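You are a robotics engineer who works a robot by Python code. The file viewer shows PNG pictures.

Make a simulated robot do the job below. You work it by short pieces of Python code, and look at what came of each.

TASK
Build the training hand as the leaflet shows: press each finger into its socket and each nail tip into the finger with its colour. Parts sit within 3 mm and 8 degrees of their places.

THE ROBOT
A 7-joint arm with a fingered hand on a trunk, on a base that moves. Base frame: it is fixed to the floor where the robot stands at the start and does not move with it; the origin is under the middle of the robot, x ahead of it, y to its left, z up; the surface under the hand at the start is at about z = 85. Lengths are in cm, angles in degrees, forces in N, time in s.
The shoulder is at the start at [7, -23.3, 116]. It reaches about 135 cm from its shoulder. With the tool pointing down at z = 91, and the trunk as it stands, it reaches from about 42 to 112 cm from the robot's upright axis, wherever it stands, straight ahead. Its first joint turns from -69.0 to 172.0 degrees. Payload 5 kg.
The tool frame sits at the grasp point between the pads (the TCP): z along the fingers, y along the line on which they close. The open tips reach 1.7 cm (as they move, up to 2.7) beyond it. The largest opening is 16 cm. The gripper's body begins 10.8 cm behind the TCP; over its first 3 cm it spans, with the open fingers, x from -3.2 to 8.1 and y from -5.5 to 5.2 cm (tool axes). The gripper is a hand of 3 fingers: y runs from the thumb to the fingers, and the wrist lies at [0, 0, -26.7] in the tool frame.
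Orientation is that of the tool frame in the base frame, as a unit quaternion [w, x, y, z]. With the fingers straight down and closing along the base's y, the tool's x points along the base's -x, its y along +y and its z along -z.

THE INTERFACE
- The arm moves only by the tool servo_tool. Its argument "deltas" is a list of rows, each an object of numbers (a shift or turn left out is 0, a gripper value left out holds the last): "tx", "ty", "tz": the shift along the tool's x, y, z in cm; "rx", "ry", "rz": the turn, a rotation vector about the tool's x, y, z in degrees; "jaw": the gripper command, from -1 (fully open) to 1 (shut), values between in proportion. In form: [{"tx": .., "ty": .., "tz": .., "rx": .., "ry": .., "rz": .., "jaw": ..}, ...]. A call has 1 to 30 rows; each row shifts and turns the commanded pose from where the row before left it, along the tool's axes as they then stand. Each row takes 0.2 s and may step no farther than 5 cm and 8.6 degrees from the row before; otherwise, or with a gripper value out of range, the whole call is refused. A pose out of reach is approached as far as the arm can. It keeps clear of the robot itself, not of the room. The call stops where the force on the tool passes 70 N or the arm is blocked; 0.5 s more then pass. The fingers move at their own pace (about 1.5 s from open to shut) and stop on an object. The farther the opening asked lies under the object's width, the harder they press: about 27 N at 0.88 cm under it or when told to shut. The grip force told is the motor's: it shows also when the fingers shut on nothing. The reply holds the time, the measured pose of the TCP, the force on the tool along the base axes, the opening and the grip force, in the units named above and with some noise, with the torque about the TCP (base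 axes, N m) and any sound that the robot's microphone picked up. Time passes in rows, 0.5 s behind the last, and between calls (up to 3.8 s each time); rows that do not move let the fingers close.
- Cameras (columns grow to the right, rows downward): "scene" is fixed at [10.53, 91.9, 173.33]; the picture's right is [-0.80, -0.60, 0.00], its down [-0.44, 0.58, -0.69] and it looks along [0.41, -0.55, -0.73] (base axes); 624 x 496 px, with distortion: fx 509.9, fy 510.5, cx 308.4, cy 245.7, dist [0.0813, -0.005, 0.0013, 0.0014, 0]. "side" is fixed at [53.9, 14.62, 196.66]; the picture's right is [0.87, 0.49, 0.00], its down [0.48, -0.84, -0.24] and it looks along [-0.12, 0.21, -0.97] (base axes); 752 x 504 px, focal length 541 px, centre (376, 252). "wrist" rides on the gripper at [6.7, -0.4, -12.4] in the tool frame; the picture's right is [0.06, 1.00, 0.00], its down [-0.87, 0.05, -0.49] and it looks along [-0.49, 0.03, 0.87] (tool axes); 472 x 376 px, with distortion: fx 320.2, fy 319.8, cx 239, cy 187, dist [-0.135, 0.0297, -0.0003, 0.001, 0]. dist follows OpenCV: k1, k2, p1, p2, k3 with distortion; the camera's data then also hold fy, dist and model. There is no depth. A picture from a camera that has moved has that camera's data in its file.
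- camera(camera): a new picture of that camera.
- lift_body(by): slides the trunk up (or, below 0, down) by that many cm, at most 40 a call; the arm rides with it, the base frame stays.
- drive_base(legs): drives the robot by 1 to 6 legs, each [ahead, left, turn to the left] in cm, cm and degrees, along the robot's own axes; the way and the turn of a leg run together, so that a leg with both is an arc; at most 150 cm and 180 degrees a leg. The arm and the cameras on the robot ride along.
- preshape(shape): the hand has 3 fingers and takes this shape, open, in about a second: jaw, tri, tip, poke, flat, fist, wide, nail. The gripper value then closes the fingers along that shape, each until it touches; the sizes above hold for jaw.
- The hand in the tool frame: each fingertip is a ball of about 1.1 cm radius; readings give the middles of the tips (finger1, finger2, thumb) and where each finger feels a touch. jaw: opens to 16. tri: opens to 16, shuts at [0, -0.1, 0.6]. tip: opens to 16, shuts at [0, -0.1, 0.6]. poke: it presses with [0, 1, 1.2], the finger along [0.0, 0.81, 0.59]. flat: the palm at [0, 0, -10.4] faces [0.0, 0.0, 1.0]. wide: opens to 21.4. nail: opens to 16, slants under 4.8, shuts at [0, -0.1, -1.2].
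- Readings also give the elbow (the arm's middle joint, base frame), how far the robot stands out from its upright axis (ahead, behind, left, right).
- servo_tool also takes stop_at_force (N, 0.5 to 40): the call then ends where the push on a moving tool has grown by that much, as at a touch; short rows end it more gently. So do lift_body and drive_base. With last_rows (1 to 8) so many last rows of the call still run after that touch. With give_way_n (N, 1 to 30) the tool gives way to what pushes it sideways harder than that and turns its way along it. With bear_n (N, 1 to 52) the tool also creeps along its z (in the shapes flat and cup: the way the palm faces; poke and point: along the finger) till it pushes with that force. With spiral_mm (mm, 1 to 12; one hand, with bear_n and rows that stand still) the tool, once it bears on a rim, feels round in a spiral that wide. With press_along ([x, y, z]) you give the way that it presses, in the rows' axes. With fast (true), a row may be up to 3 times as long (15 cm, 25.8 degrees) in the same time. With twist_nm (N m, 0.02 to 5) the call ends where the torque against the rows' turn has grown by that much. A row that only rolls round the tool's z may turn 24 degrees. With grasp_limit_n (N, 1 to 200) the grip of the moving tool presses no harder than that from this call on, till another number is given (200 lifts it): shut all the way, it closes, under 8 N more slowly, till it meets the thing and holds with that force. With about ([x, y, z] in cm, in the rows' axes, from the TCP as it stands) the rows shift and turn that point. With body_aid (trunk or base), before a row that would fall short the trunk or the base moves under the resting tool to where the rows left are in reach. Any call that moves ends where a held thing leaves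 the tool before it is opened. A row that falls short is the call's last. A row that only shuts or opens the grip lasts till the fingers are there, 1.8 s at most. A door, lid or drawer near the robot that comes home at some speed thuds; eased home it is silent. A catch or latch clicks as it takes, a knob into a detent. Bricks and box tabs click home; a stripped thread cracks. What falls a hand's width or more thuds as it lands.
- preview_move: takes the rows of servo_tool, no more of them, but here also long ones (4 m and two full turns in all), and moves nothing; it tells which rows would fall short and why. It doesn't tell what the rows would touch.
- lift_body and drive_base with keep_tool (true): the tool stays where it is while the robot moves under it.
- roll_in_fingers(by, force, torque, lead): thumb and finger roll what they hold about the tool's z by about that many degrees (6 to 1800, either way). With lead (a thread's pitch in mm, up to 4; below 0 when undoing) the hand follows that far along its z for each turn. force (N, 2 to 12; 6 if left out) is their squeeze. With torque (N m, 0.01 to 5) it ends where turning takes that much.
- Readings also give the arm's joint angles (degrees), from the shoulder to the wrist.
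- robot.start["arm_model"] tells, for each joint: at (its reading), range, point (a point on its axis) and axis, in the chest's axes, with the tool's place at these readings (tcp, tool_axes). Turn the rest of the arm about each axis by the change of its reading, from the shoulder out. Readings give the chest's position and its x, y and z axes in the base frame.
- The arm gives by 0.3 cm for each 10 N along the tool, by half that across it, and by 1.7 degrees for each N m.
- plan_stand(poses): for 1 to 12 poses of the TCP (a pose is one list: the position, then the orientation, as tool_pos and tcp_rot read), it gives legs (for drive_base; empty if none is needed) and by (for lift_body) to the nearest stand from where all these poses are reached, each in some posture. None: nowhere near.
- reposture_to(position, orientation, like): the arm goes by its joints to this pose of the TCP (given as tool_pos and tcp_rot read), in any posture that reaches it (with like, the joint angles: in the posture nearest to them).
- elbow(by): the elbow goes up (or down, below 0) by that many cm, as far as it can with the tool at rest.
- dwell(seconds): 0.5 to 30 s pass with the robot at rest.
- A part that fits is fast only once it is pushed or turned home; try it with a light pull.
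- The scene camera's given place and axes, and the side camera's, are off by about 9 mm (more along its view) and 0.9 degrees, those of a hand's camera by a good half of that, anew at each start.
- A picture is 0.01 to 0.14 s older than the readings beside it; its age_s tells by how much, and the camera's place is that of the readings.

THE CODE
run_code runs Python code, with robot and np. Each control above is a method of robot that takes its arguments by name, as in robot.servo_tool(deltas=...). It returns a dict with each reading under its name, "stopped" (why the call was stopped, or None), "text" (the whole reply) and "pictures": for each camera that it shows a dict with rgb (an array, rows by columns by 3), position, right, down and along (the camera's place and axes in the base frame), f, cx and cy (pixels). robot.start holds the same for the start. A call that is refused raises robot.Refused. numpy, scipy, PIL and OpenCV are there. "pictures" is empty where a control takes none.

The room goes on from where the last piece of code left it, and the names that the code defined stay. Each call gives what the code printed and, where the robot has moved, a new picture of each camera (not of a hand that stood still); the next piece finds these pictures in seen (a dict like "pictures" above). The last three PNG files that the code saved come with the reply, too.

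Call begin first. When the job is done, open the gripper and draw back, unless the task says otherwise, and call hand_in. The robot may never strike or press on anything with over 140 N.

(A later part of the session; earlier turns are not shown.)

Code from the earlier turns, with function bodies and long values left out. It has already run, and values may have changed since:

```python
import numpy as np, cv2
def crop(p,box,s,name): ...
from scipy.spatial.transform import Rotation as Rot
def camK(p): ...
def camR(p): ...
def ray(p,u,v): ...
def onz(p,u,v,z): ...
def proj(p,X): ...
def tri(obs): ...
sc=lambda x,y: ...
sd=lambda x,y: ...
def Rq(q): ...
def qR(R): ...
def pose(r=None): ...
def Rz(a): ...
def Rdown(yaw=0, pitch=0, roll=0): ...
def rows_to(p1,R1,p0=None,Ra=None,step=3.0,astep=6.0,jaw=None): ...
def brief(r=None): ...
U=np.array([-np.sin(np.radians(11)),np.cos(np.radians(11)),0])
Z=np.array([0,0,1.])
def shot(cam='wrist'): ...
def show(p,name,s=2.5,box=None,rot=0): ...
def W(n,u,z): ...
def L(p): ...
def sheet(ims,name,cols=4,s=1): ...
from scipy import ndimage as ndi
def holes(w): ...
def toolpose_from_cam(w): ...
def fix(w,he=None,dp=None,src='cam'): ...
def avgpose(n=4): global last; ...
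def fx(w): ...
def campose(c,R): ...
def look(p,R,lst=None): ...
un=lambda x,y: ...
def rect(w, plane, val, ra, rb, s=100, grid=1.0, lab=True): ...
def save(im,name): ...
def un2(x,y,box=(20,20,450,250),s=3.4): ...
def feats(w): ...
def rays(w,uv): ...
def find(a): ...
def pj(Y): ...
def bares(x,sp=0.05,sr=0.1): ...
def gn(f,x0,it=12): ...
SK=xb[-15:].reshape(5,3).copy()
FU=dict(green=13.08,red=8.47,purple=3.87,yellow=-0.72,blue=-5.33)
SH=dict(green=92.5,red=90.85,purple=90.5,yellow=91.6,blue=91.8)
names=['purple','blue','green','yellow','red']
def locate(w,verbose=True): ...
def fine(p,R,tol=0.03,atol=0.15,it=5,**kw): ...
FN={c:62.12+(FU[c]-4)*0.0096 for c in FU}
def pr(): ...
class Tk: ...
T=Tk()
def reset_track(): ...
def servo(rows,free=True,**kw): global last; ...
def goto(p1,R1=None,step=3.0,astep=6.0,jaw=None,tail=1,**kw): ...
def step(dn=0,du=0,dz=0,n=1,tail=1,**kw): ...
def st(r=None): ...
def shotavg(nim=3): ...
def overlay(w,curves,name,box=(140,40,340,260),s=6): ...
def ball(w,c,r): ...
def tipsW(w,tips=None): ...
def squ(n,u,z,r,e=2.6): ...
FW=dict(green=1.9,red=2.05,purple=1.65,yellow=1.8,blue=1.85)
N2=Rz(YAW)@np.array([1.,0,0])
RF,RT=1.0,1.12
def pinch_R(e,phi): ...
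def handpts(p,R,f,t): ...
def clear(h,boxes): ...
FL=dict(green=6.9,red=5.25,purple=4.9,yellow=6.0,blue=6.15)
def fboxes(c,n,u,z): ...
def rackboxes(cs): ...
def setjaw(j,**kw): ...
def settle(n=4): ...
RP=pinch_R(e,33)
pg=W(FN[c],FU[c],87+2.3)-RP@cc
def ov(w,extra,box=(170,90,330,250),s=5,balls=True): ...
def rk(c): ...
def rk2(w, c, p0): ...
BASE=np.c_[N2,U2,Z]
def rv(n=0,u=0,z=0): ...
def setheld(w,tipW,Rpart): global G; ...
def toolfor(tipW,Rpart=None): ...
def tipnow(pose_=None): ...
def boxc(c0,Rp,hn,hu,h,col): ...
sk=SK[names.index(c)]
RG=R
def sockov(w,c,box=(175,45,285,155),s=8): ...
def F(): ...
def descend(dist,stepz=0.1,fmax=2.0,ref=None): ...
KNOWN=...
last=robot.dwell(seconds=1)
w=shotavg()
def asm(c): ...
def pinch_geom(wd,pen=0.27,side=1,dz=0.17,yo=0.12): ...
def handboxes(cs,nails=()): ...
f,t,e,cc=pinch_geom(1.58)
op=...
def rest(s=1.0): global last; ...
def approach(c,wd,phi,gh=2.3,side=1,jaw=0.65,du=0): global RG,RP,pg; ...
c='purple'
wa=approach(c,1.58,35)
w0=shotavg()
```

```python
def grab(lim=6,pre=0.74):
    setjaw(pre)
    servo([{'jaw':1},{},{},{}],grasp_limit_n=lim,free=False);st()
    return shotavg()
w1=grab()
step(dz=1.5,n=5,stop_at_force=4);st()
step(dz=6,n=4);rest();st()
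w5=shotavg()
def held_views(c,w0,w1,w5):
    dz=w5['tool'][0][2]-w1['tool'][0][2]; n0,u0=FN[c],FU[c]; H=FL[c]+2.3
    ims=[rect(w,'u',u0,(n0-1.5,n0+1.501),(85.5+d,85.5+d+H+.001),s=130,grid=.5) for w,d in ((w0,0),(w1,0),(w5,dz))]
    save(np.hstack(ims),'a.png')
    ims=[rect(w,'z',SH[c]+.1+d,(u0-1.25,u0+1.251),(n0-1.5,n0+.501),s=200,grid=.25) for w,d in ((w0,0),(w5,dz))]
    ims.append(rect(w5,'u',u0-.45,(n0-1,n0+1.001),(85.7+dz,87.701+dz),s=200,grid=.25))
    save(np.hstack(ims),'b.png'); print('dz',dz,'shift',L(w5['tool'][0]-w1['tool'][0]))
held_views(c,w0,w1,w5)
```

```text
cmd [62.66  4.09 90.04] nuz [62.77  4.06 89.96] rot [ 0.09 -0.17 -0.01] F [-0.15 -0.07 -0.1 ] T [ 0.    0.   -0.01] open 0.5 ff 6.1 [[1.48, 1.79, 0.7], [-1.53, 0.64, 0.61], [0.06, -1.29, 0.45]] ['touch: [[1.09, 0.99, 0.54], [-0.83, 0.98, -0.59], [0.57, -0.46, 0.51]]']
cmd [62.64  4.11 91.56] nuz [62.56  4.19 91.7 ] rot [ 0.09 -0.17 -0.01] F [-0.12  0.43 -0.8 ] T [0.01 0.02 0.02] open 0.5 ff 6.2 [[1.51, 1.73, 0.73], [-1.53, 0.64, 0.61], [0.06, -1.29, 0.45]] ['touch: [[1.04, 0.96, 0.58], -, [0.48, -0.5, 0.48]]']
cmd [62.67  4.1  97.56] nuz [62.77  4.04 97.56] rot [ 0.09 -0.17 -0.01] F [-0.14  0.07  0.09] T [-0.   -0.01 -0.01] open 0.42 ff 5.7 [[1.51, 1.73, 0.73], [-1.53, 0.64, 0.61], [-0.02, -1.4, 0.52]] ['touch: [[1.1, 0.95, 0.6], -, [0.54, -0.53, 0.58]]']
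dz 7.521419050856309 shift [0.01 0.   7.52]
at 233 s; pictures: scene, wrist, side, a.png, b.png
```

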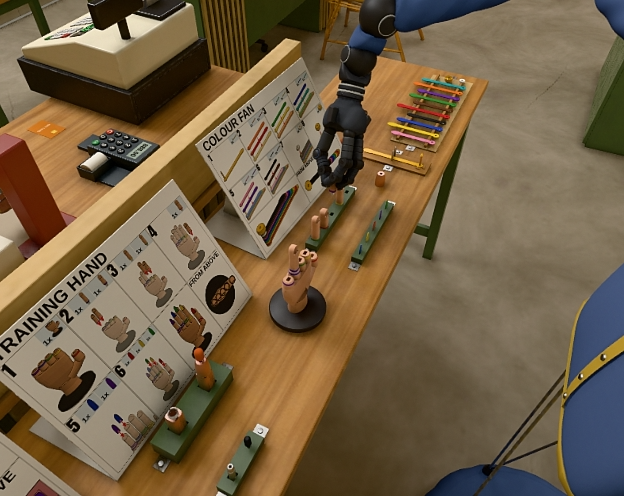

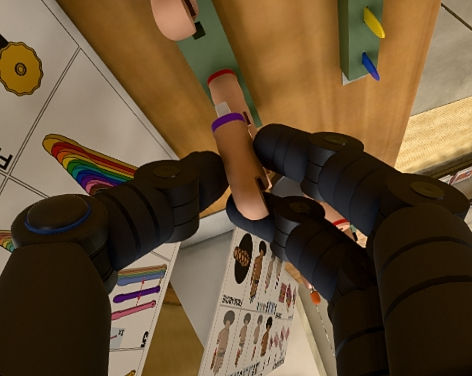

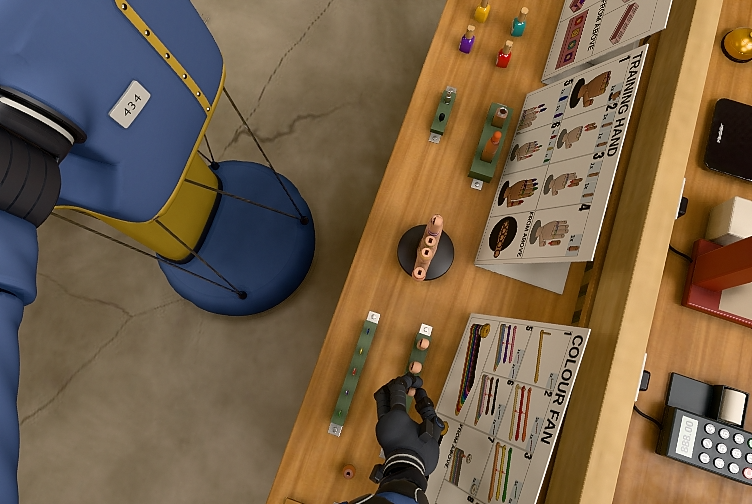

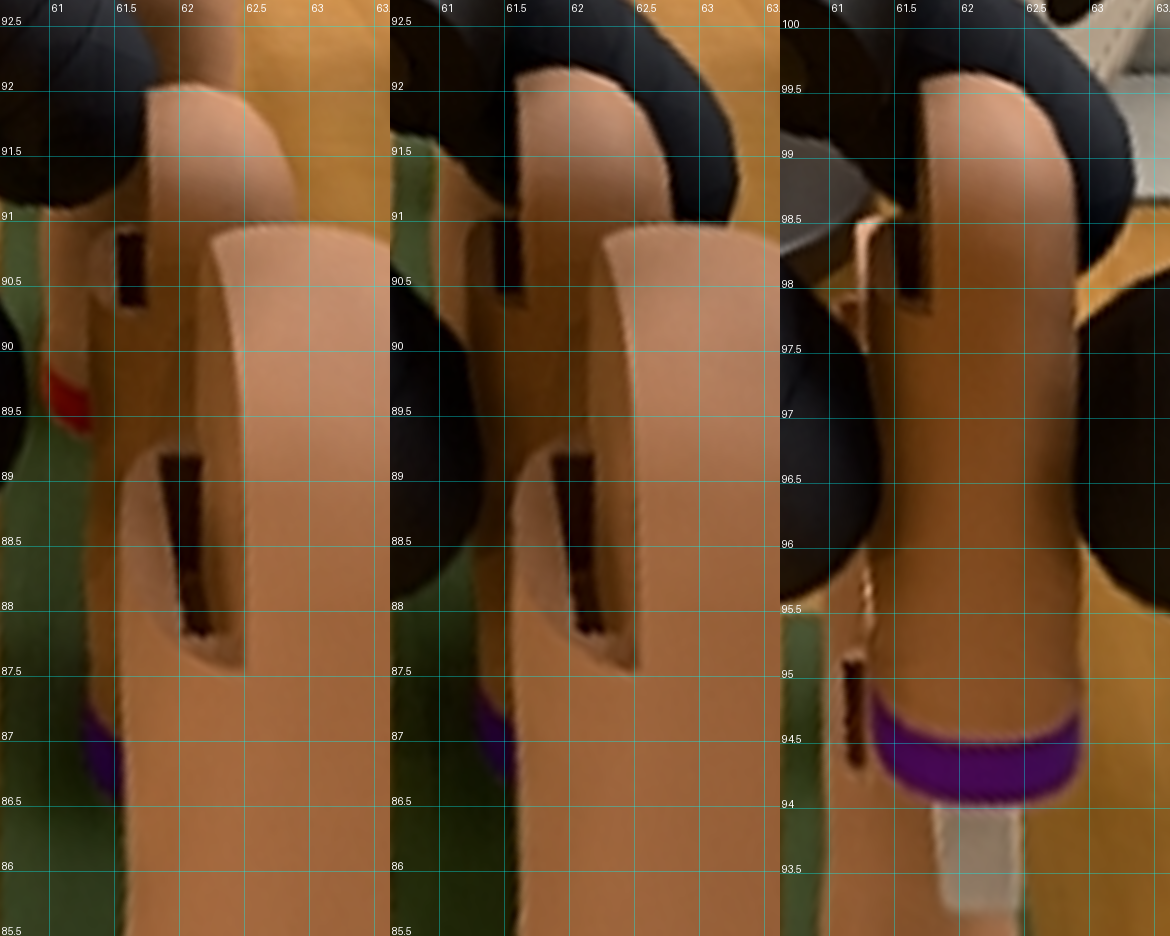

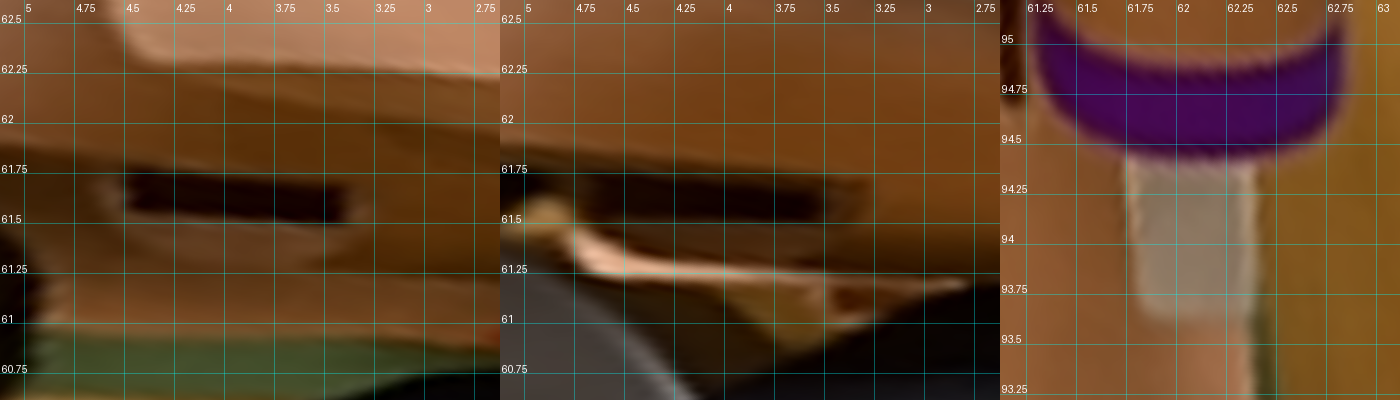

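```python
setheld(w5,W(62.11,3.96,93.66),rv(0,-0.4,-1.2)@BASE)
def carry(c,h=1.5,zs=111):
    global RG,sk
    sk=SK[names.index(c)]
    p,R=toolfor(sk+h*Z); RG=R
    goto(np.r_[T.p[:2],zs],R,step=2)
    goto(np.r_[p[:2],zs],R,step=2); settle(8); goto(p+1.5*Z,R,step=1,stop_at_force=3); goto(p,R,step=.5,stop_at_force=3); rest(); st()
    return shotavg()
w=carry(c,zs=112)
save(sockov(w,c,box=(140,0,300,160),s=6),'a.png')
sheet([shot('scene')['rgb'][215:315,255:355]],'b.png',cols=1,s=9)
```

```text
cmd [ 58.03  35.51 104.38] nuz [ 57.99  35.49 104.29] rot [-0.04 -0.13  0.12] F [0.15 0.08 0.21] T [-0.02  0.01 -0.04] open 0.42 ff 5.8 [[1.48, 1.65, 0.64], [-1.53, 0.64, 0.61], [-0.02, -1.4, 0.52]] ['touch: [[1.09, 1.07, 0.62], -, [0.49, -0.51, 0.58]]']
at 250 s; pictures: scene, wrist, side, a.png, b.png
```

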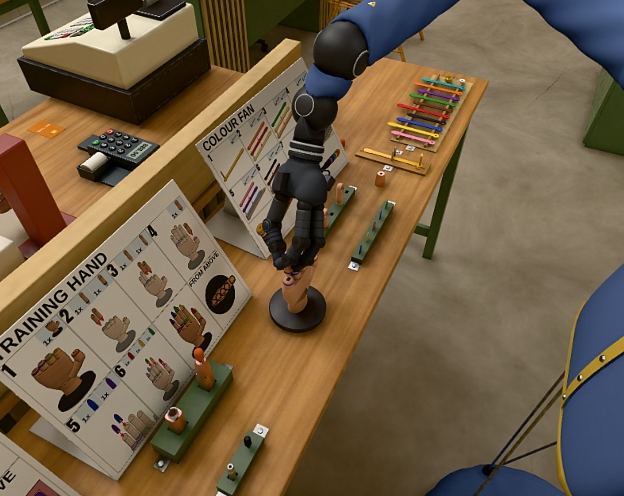

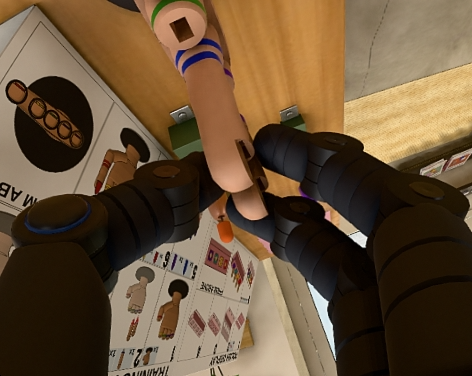

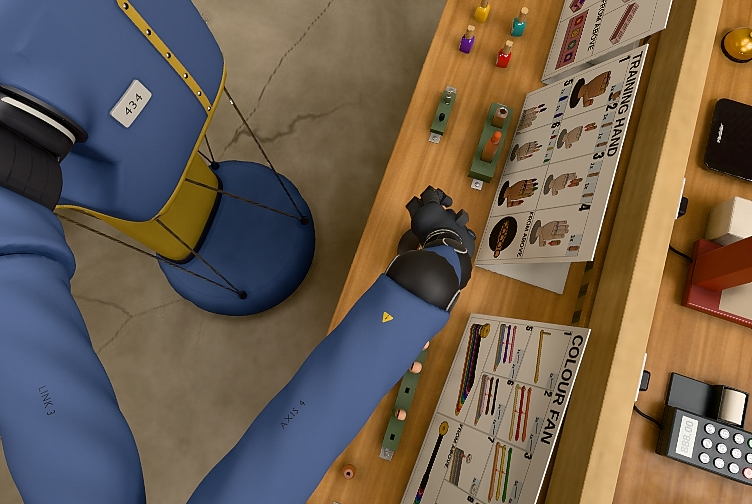

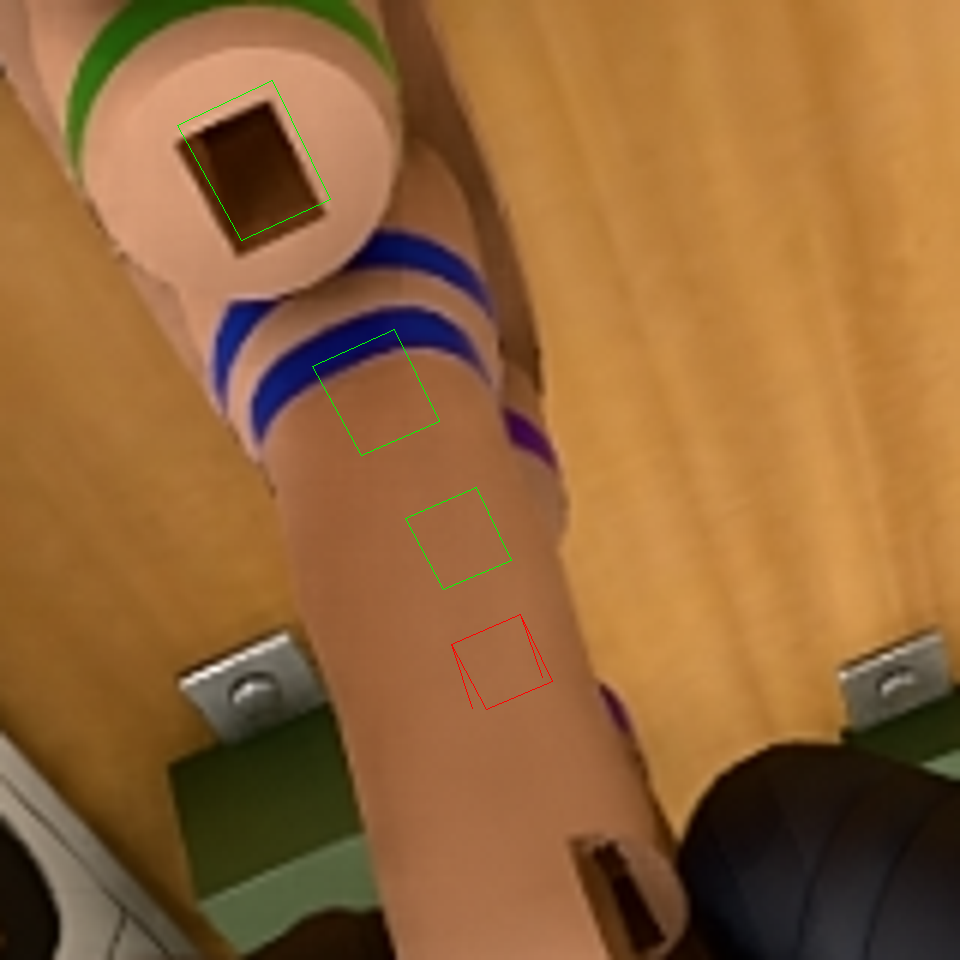

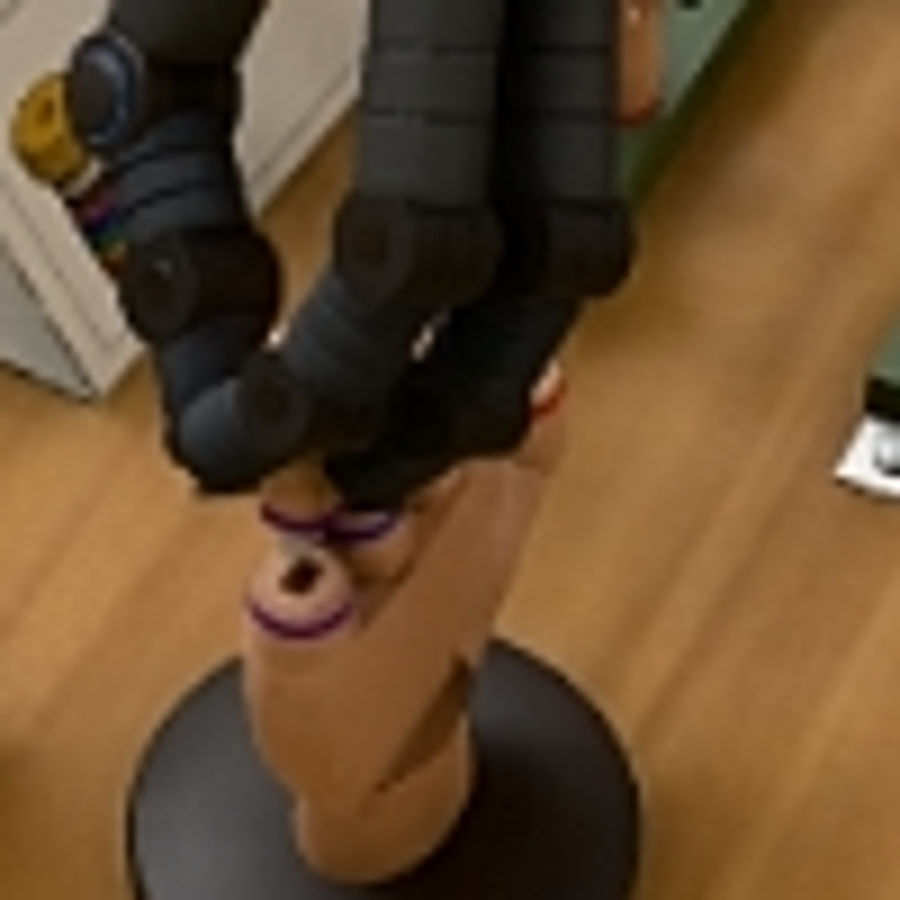

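```python
def sockerr(w,c):
    s_=L(SK[names.index(c)]); im=rect(w,'z',s_[2],(s_[1]-.8,s_[1]+.801),(s_[0]-.65,s_[0]+.651),s=100,grid=0).astype(float)
    r=im[...,0]; th=(np.percentile(r,75)+np.percentile(r,15))/2
    lab,n=ndi.label(r<th); k=lab[65,80]
    if k==0: return None
    y,x=ndi.center_of_mass(lab==k); return np.array([(65.1-y)/100,(80.1-x)/100,(lab==k).sum()/1e4])
print(sockerr(w,'green'))
for i in range(3):
    step(dz=-0.2,n=2,tail=2);rest(.5); w=shotavg(); print(L(tipnow()[0]),L(pose()[0]-T.p),sockerr(w,'green'),sockerr(w,'yellow'))
for i in range(3):
    step(dz=-0.2,n=2,tail=2);rest(.5); w=shotavg(); print(L(tipnow()[0]),L(pose()[0]-T.p),sockerr(w,'green'),sockerr(w,'yellow'))
save(sockov(w,c,box=(140,0,300,160),s=6),'a.png')
```

```text
[0.07 0.1  0.63]
[ 57.44  35.38 100.27] [-0.07  0.11 -0.09] [0.09 0.09 0.63] None
[ 57.42  35.38 100.07] [-0.11  0.   -0.03] [0.07 0.06 0.62] None
[57.43 35.39 99.88] [0.07 0.1  0.09] [-0.    0.05  0.62] None
[57.43 35.39 99.68] [-0.01  0.02  0.  ] [0.01 0.09 0.63] None
[57.43 35.38 99.48] [ 0.04 -0.08 -0.02] [-0.05  0.12  0.63] None
[57.45 35.37 99.28] [ 0.13 -0.18  0.  ] [-0.09  0.09  0.63] None
at 259 s; pictures: scene, wrist, side, a.png
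```

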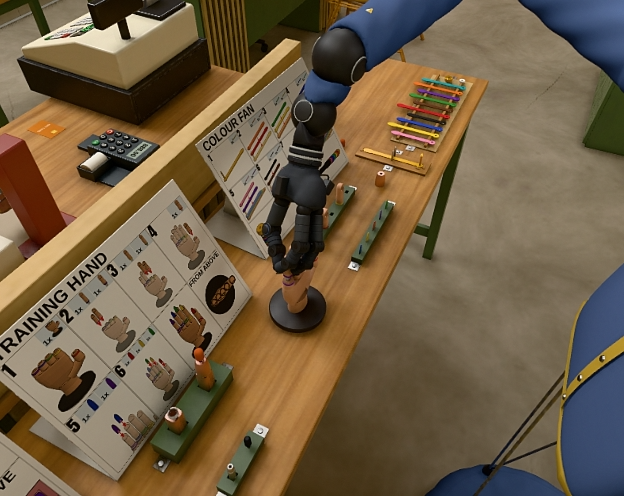

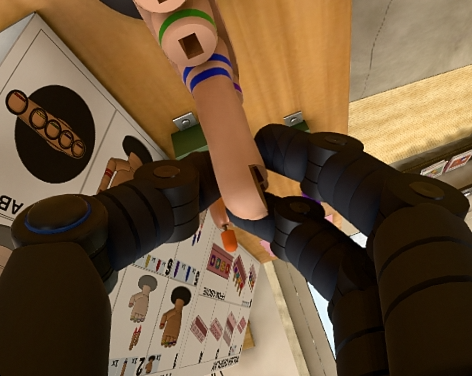

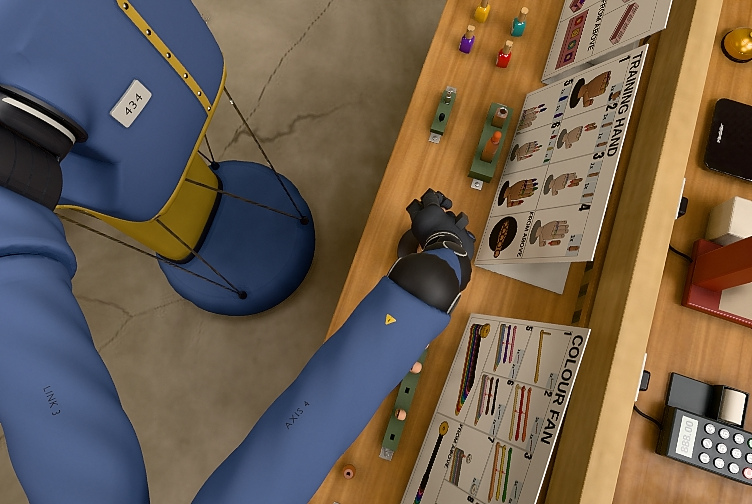

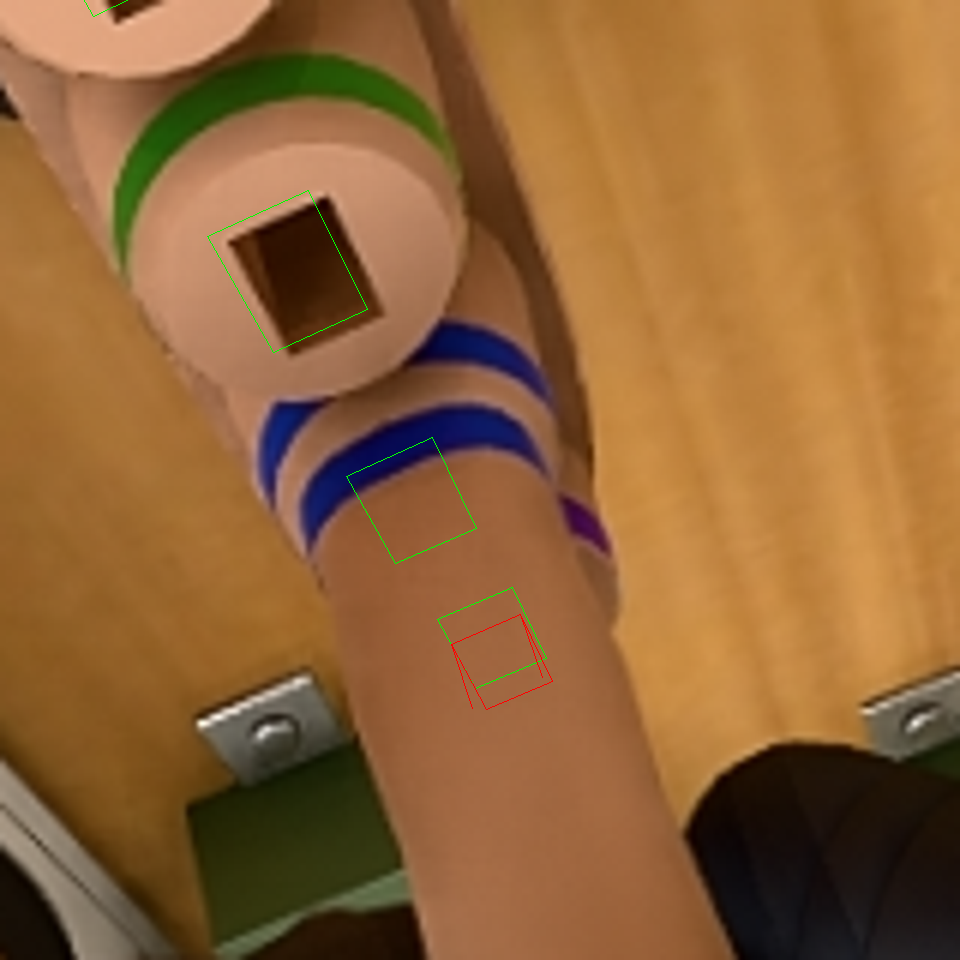

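```python
def extra(): return [l for l in last['text'].split('\n') if l.split(':')[0] not in KNOWN]
def mis(c,refc):
    w=shotavg(2); e=sockerr(w,refc); d=L(SK[names.index(c)])[:2]+e[:2]-L(tipnow()[0])[:2]
    return d,w
def vs(c,refc,tol=0.025,it=6,off=(0,0)):
    for i in range(it):
        d,w=mis(c,refc); d=d+off; print('  need',d)
        if np.abs(d).max()<tol: break
        step(dn=d[0]*.8,du=d[1]*.8,tail=3,free=False)
    return w
def vdescend(c,refc,dist,stepz=0.1,fmax=2.0,corr=True,off=(0,0)):
    s_=SK[names.index(c)];d=np.zeros(2)
    for i in range(int(round(dist/stepz))):
        k=0.6*corr*(np.abs(d)>0.02)
        step(dn=d[0]*k[0],du=d[1]*k[1],dz=-stepz,tail=3,free=False)
        d,w=mis(c,refc);d=d+off
        print('depth %.2f'%(s_[2]-tipnow()[0][2]),'need',d,'F',F(),last['opening'],extra())
        if abs(F()[2])>fmax or last['stopped']: return False
    return True
w=vs(c,'green')
vdescend(c,'green',0.7)
```

```text
need [-0.08  0.09]
  need [-0.03  0.02]
  need [-0.05 -0.03]
  need [0.05 0.04]
  need [-0.03  0.01]
  need [0.05 0.01]
depth -0.18 need [ 0.02 -0.1 ] F [ 0.01 -0.24 -0.06] 0.42 []
depth -0.08 need [-0.09  0.03] F [ 0.17 -0.07 -0.18] 0.42 []
depth 0.02 need [0.02 0.03] F [ 0.03 -0.11  0.11] 0.42 []
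depth 0.12 need [0.04 0.1 ] F [-0.36  0.19 -0.09] 0.42 []
depth 0.22 need [ 0.06 -0.03] F [ 0.27 -0.6   0.3 ] 0.39 []
depth 0.32 need [-0.    0.01] F [ 0.18 -0.27  0.04] 0.38 []
depth 0.42 need [ 0.13 -0.  ] F [ 0.25 -0.34  0.34] 0.38 []
at 272 s; pictures: scene, wrist, side
```

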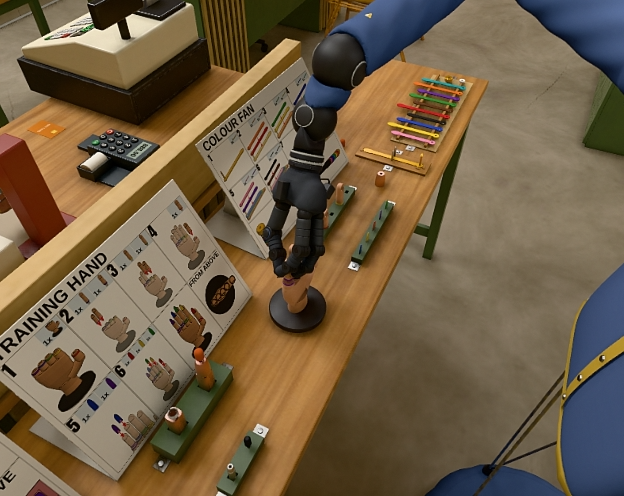

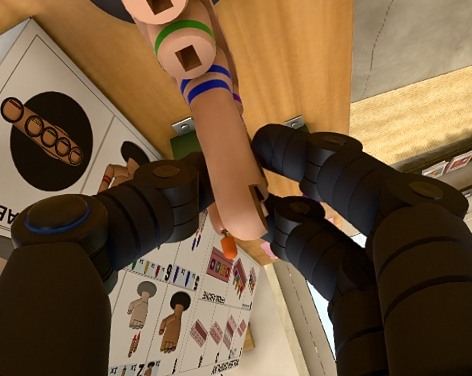

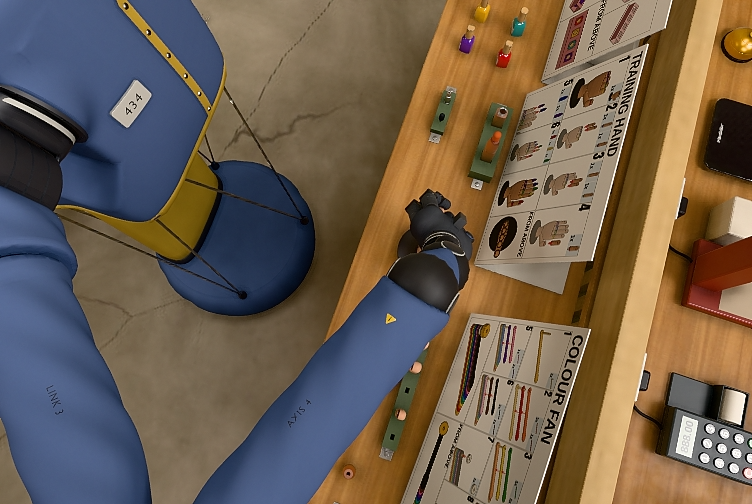

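```python
def press(ref,maxdepth=1.4,fmax=5.0,stepz=0.1):
    snapped=False
    while ref-tipnow()[0][2]<maxdepth:
        f=F(); d=np.clip(f[:2]*0.012,-.03,.03)*(np.abs(f[:2])>0.8)
        step(dn=d[0],du=d[1],dz=-stepz,tail=3,free=False); x=extra()
        print('depth %.2f'%(ref-tipnow()[0][2]),'F',F(),last['opening'],last['finger_force'],x)
        if any('snap' in l or 'click' in l for l in x): snapped=True
        if F()[2]>fmax or last['stopped'] or (snapped and F()[2]>3.5): break
    return snapped
def pulltest(fp=1.2,n=7):
    for i in range(n):
        f=F(); d=np.clip(f[:2]*0.012,-.03,.03)*(np.abs(f[:2])>0.8)
        step(dn=d[0],du=d[1],dz=0.08,tail=3,free=False); print(' up',L(tipnow()[0]),F(),extra())
        if F()[2]<-fp: step(dz=-0.08,tail=2,free=False); return True
    return False
sn=press(sk[2]); print('snap',sn)
if sn: print('holds',pulltest())
```

```text
depth 0.52 F [ 1.18 -0.46  0.87] 0.38 6.4 []
depth 0.62 F [ 1.45 -0.65  1.94] 0.38 5.6 []
depth 0.72 F [ 0.78 -0.22  0.61] 0.38 6.2 []
depth 0.82 F [0.2  0.15 0.06] 0.42 6.2 []
depth 0.92 F [ 0.01 -0.31 -0.17] 0.42 6.0 []
depth 1.02 F [-0.25 -0.37  1.74] 0.42 5.7 []
depth 1.12 F [0.61 1.13 4.92] 0.49 6.2 ['heard: snap']
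snap True
 up [57.45 35.51 97.96] [0.48 1.4  4.59] []
 up [57.45 35.52 98.04] [1.05 0.75 2.36] []
 up [57.46 35.52 98.12] [0.67 1.76 1.38] []
 up [57.46 35.54 98.2 ] [ 0.46  0.56 -1.33] []
holds True
at 283 s; pictures: scene, wrist, side
```

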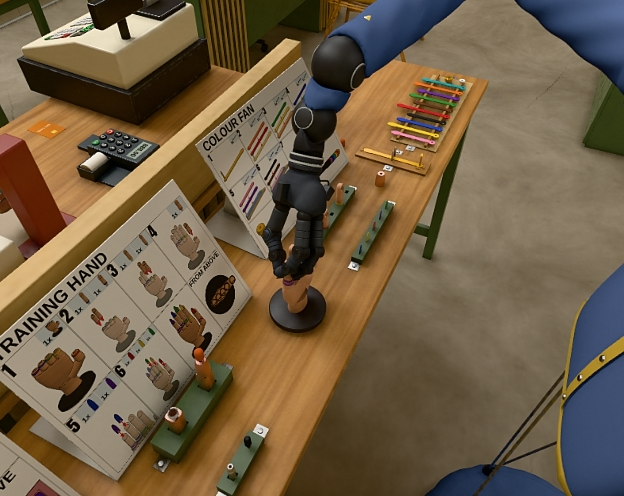

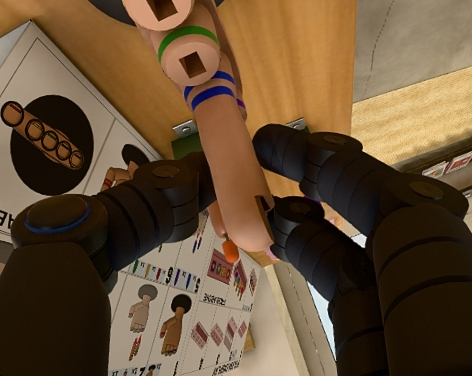

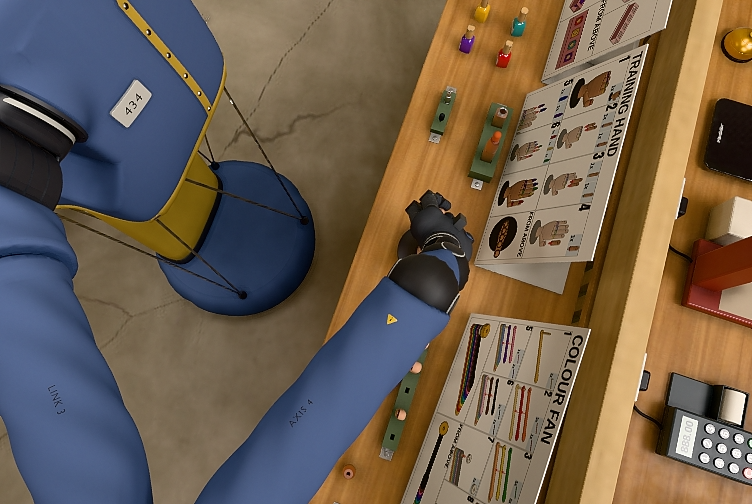

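```python
def release(jaw=0.62,up=8):
    setjaw(jaw,free=False);st()
    step(dz=3,n=6,stop_at_force=3)
    step(dz=up-3,n=4);rest();st()
release(up=9)
def pinch_R(e,phi,flip=1):
    up=np.array([0,0,-1.]); up=up-e*(up@e); up/=np.linalg.norm(up)
    A=np.c_[e,up,np.cross(e,up)]; B=np.c_[-N2*flip,Z,np.cross(-N2*flip,Z)]
    return Rot.from_rotvec(N2*np.radians(phi)).as_matrix()@B@A.T
c='green'
f,t,e,cc=pinch_geom(1.85)
R=pinch_R(e,-35,-1); p=W(FN[c],FU[c],87+2.3)-R@cc; p2=SK[2]+2.3*Z-R@cc
for mid in (Rdown(11),Rdown(191)):
    pm=W(57,25,116)
    rows=rows_to(pm,mid,T.p,T.R,step=30,astep=30)+rows_to(p+12*Z,R,pm,mid,step=30,astep=30)+rows_to(p,R,p+12*Z,R,step=30)+rows_to(p+22*Z,R,p,R,step=25)+rows_to(p2+9*Z,R,p+22*Z,R,step=25)+rows_to(p2,R,p2+9*Z,R,step=25)
    print(len(rows),robot.preview_move(deltas=rows)['text'])
f,t,e,cc=pinch_geom(1.85,side=-1)
R=pinch_R(e,-35); p=W(FN[c],FU[c],87+2.3)-R@cc; p2=SK[2]+2.3*Z-R@cc
rows=rows_to(p+22*Z,R,T.p,T.R,step=30,astep=30)+rows_to(p,R,p+22*Z,R,step=30)+rows_to(p+22*Z,R,p,R,step=25)+rows_to(p2+9*Z,R,p+22*Z,R,step=25)+rows_to(p2,R,p2+9*Z,R,step=25)
print(len(rows),robot.preview_move(deltas=rows)['text'])
```

```text
cmd [ 58.04  35.69 102.02] nuz [ 58.02  35.46 102.05] rot [-0.06 -0.16  0.2 ] F [ 0.3  -0.13 -0.16] T [-0.04  0.02  0.02] open 2.97 ff 0.1 [[1.53, 2.58, 0.73], [-1.54, 2.47, 0.69], [-0.06, -2.79, 0.46]] []
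cmd [ 58.07  35.75 111.04] nuz [ 58.09  35.83 111.05] rot [-0.06 -0.16  0.2 ] F [-0.06 -0.11  0.07] T [-0.   -0.01 -0.01] open 3.04 ff 0.1 [[1.53, 2.58, 0.73], [-1.53, 2.59, 0.72], [-0.06, -2.79, 0.46]] []
11 would fall short: row 7, 8, 9, 10, 11 (row 7: joint 5, 7 at its end (1 is at the shoulder); short by 4.7 cm and 29.0 degrees; another posture of the arm reaches the last pose; with body_aid the robot looks for a place from which the rows are in reach)
fingertips at the last pose, as now bent (base frame): [[53.0, 41.2, 102.3], [52.2, 38.8, 103.8], [47.5, 40.8, 101.8]]
11 every row is in reach
fingertips at the last pose, as now bent (base frame): [[53.0, 41.2, 102.2], [52.2, 38.7, 103.8], [47.5, 40.8, 101.8]]
7 every row is in reach
fingertips at the last pose, as now bent (base frame): [[49.7, 38.3, 103.8], [48.0, 40.3, 102.3], [53.3, 41.9, 101.8]]
at 288 s; pictures: scene, wrist, side
```

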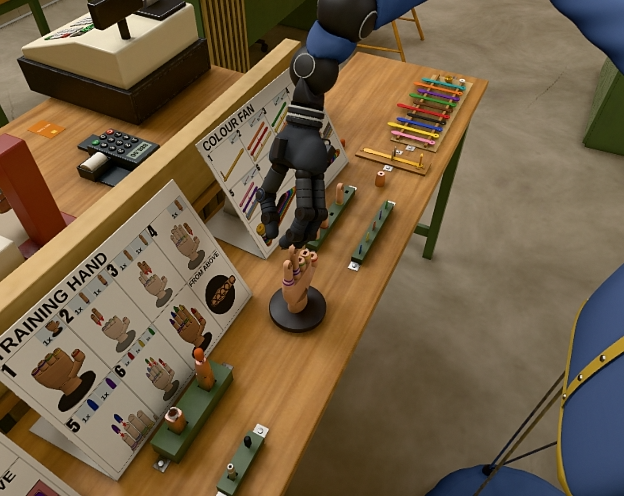

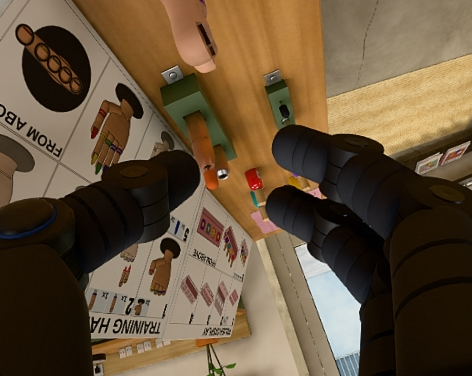

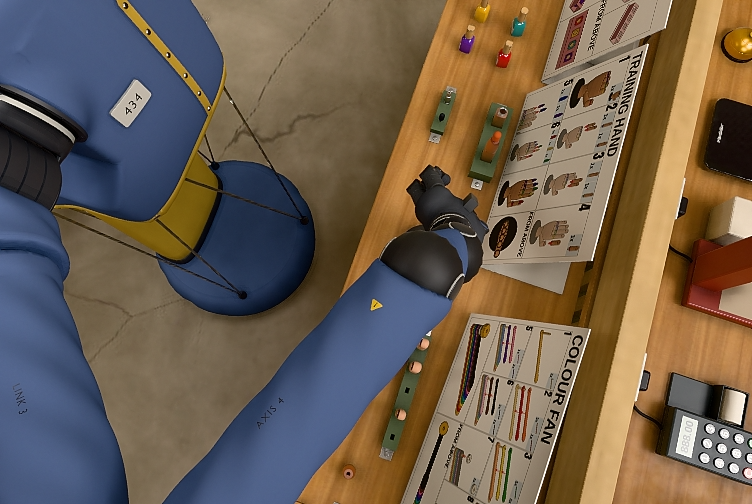

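```python
c='green'
f,t,e,cc=pinch_geom(1.85,side=-1)
for phi in (-30,-35,-38):
    R=pinch_R(e,phi); p=W(FN[c],FU[c],87+2.3)-R@cc; p2=SK[2]+2.3*Z-R@cc
    b=rackboxes(['yellow','red']); b.update(handboxes(['blue','purple']))
    print(phi,clear(handpts(p,R,f,t),b)[:3],[x for x in clear(handpts(p,R,f,t),b) if 'palm' in x[2]][:2],[min(clear(handpts(p+dz*Z,R,*op(y)),b)[0] for dz in (0,1,2,3)) for y in (2.2,2.5)])
    print('   ',clear(handpts(p2,R,f,t),handboxes(['blue','purple']))[:3],[min(clear(handpts(p2+dz*Z,R,*op(y)),handboxes(['blue','purple','green']))[0] for dz in (0,1,2,3,4)) for y in (2.2,2.5)])
goto(W(58,30,116),step=2)
f,t,e,cc=pinch_geom(1.85,side=-1);goto(W(62,14,114),pinch_R(e,-36))
wa=approach(c,1.85,-36,side=-1,jaw=0.64)
save(ov(wa,rk(c),box=(150,60,330,240)),'a.png')
```

```text
-30 [(0.19, 'f1', 'red_lo'), (0.19, 'f1', 'red_up'), (1.22, 'th', 'rack')] [(5.08, 'body', 'palm'), (5.91, 'f2', 'palm')] [(0.06, 'f1', 'red_lo'), (-0.03, 'f1', 'red_lo')]
    [(0.57, 'th', 'blue_lo'), (0.57, 'th', 'blue_up'), (0.62, 'f2', 'blue_lo')] [(0.2, 'f2', 'green_lo'), (0.47, 'f2', 'green_lo')]
-35 [(0.31, 'f1', 'red_lo'), (0.31, 'f1', 'red_up'), (1.22, 'th', 'rack')] [(4.13, 'body', 'palm'), (4.87, 'f2', 'palm')] [(0.19, 'f1', 'red_lo'), (0.12, 'f1', 'red_lo')]
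    [(0.57, 'th', 'blue_lo'), (0.57, 'th', 'blue_up'), (0.62, 'f2', 'blue_lo')] [(0.2, 'f2', 'green_lo'), (0.47, 'f2', 'green_lo')]
-38 [(0.4, 'f1', 'red_lo'), (0.4, 'f1', 'red_up'), (1.22, 'th', 'rack')] [(3.59, 'body', 'palm'), (4.24, 'f2', 'palm')] [(0.29, 'f1', 'red_lo'), (0.23, 'f1', 'red_lo')]
    [(0.57, 'th', 'blue_lo'), (0.57, 'th', 'blue_up'), (0.62, 'f2', 'blue_lo')] [(0.2, 'f2', 'green_lo'), (0.47, 'f1', 'green_lo')]
cmd [62.69 12.86 96.06] nuz [62.62 12.95 95.99] rot [-0.29 -0.2   0.01] F [-0.15 -0.02 -0.14] T [0.   0.01 0.03] open 2.85 ff 0.0 [[1.51, 2.49, 0.76], [-1.54, 2.54, 0.69], [0.01, -2.63, 0.47]] []
at 302 s; pictures: scene, wrist, side, a.png
```

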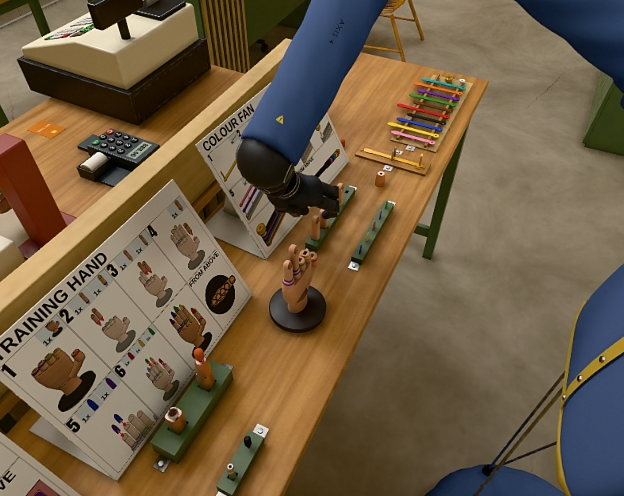

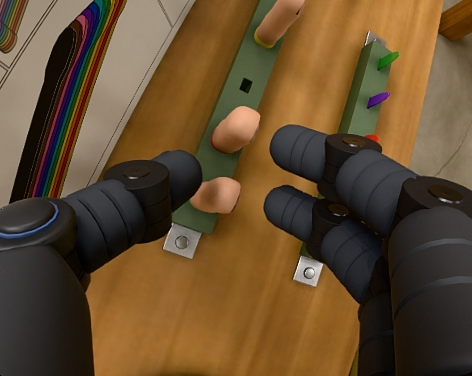

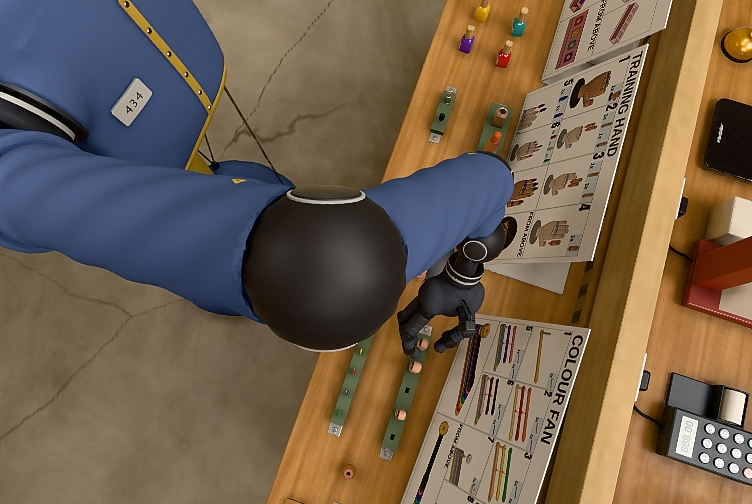

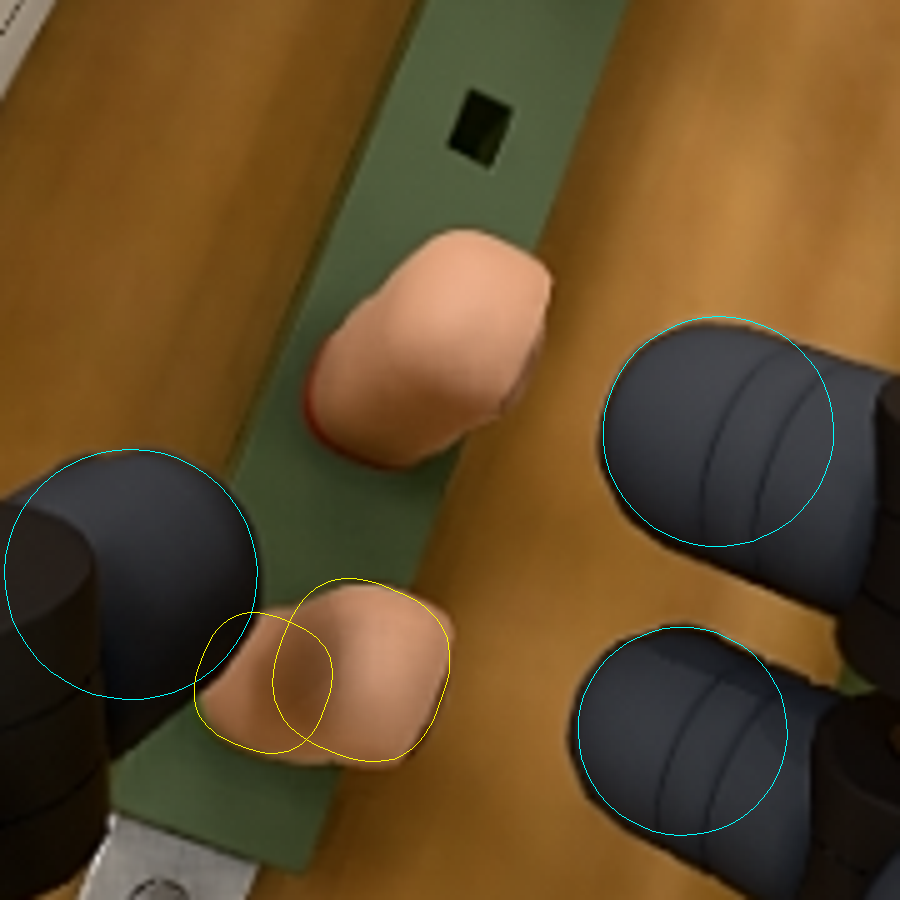

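```python
goto(pg+3*Z,RP,step=.8,stop_at_force=3);st()
goto(pg,RP,step=.8,stop_at_force=3);rest();st()
w0=shotavg()
w1=grab(pre=0.7)
step(dz=1.5,n=5,stop_at_force=4);st()
step(dz=6,n=4);rest();st()
w5=shotavg()
def top_views(c,w0,w1,w5):
    dz=w5['tool'][0][2]-w1['tool'][0][2]; n0,u0=FN[c],FU[c]; zt=87+FL[c]-0.8
    ims=[rect(w,'z',zt+d,(u0-1.5,u0+1.501),(n0-1.5,n0+1.501),s=160,grid=.25) for w,d in ((w0,0),(w1,0),(w5,dz))]
    save(np.hstack(ims),'a.png'); print('dz',dz,'shift',L(w5['tool'][0]-w1['tool'][0]))
    save(np.hstack([ov(w,[],box=(170,110,290,240),s=4,balls=False) for w in (w0,w1,w5)]),'b.png')
top_views(c,w0,w1,w5)
sheet([shot('scene')['rgb'][150:260,270:380]],'c.png',cols=1,s=8)
```

```text
cmd [62.71 12.83 93.07] nuz [62.75 12.73 93.1 ] rot [-0.29 -0.2   0.01] F [-0.34  0.88  0.1 ] T [-0.05 -0.    0.01] open 2.85 ff 0.1 [[1.51, 2.49, 0.76], [-1.54, 2.54, 0.69], [0.01, -2.63, 0.47]] []
cmd [62.7  12.85 90.07] nuz [62.67 12.9  90.12] rot [-0.29 -0.2   0.01] F [ 0.22  0.09 -0.03] T [-0.05 -0.01 -0.01] open 2.85 ff 0.1 [[1.51, 2.49, 0.76], [-1.54, 2.54, 0.69], [0.01, -2.63, 0.47]] []
cmd [62.7  12.85 90.07] nuz [62.64 12.85 90.07] rot [-0.29 -0.2   0.01] F [-0.3  -0.09  0.01] T [ 0.01 -0.   -0.02] open 1.14 ff 5.8 [[1.53, 0.8, 0.52], [-1.49, 1.75, 0.67], [0.03, -1.8, 0.32]] ['touch: [-, [-1.21, 0.89, 0.53], [-0.44, -0.73, 0.51]]']
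cmd [62.7  12.85 91.56] nuz [62.69 12.87 91.48] rot [-0.29 -0.2   0.01] F [-0.77  0.25  0.8 ] T [ 0.   -0.03  0.02] open 1.11 ff 6.1 [[1.47, 0.71, 0.54], [-1.49, 1.75, 0.67], [0.03, -1.8, 0.32]] ['touch: [-, [-1.29, 0.89, 0.54], [-0.48, -0.82, 0.42]]']
cmd [62.69 12.87 97.54] nuz [62.6  12.97 97.46] rot [-0.14  0.01  0.1 ] F [ 0.15 -0.06 -0.17] T [-0.01  0.01 -0.01] open 1.11 ff 5.8 [[1.47, 0.71, 0.54], [-1.49, 1.75, 0.67], [0.04, -1.73, 0.33]] ['touch: [-, [-1.33, 0.94, 0.49], [-0.43, -0.79, 0.52]]']
dz 7.4684991183987535 shift [-0.01  0.01  7.47]
at 313 s; pictures: scene, wrist, side, a.png, b.png, c.png
```

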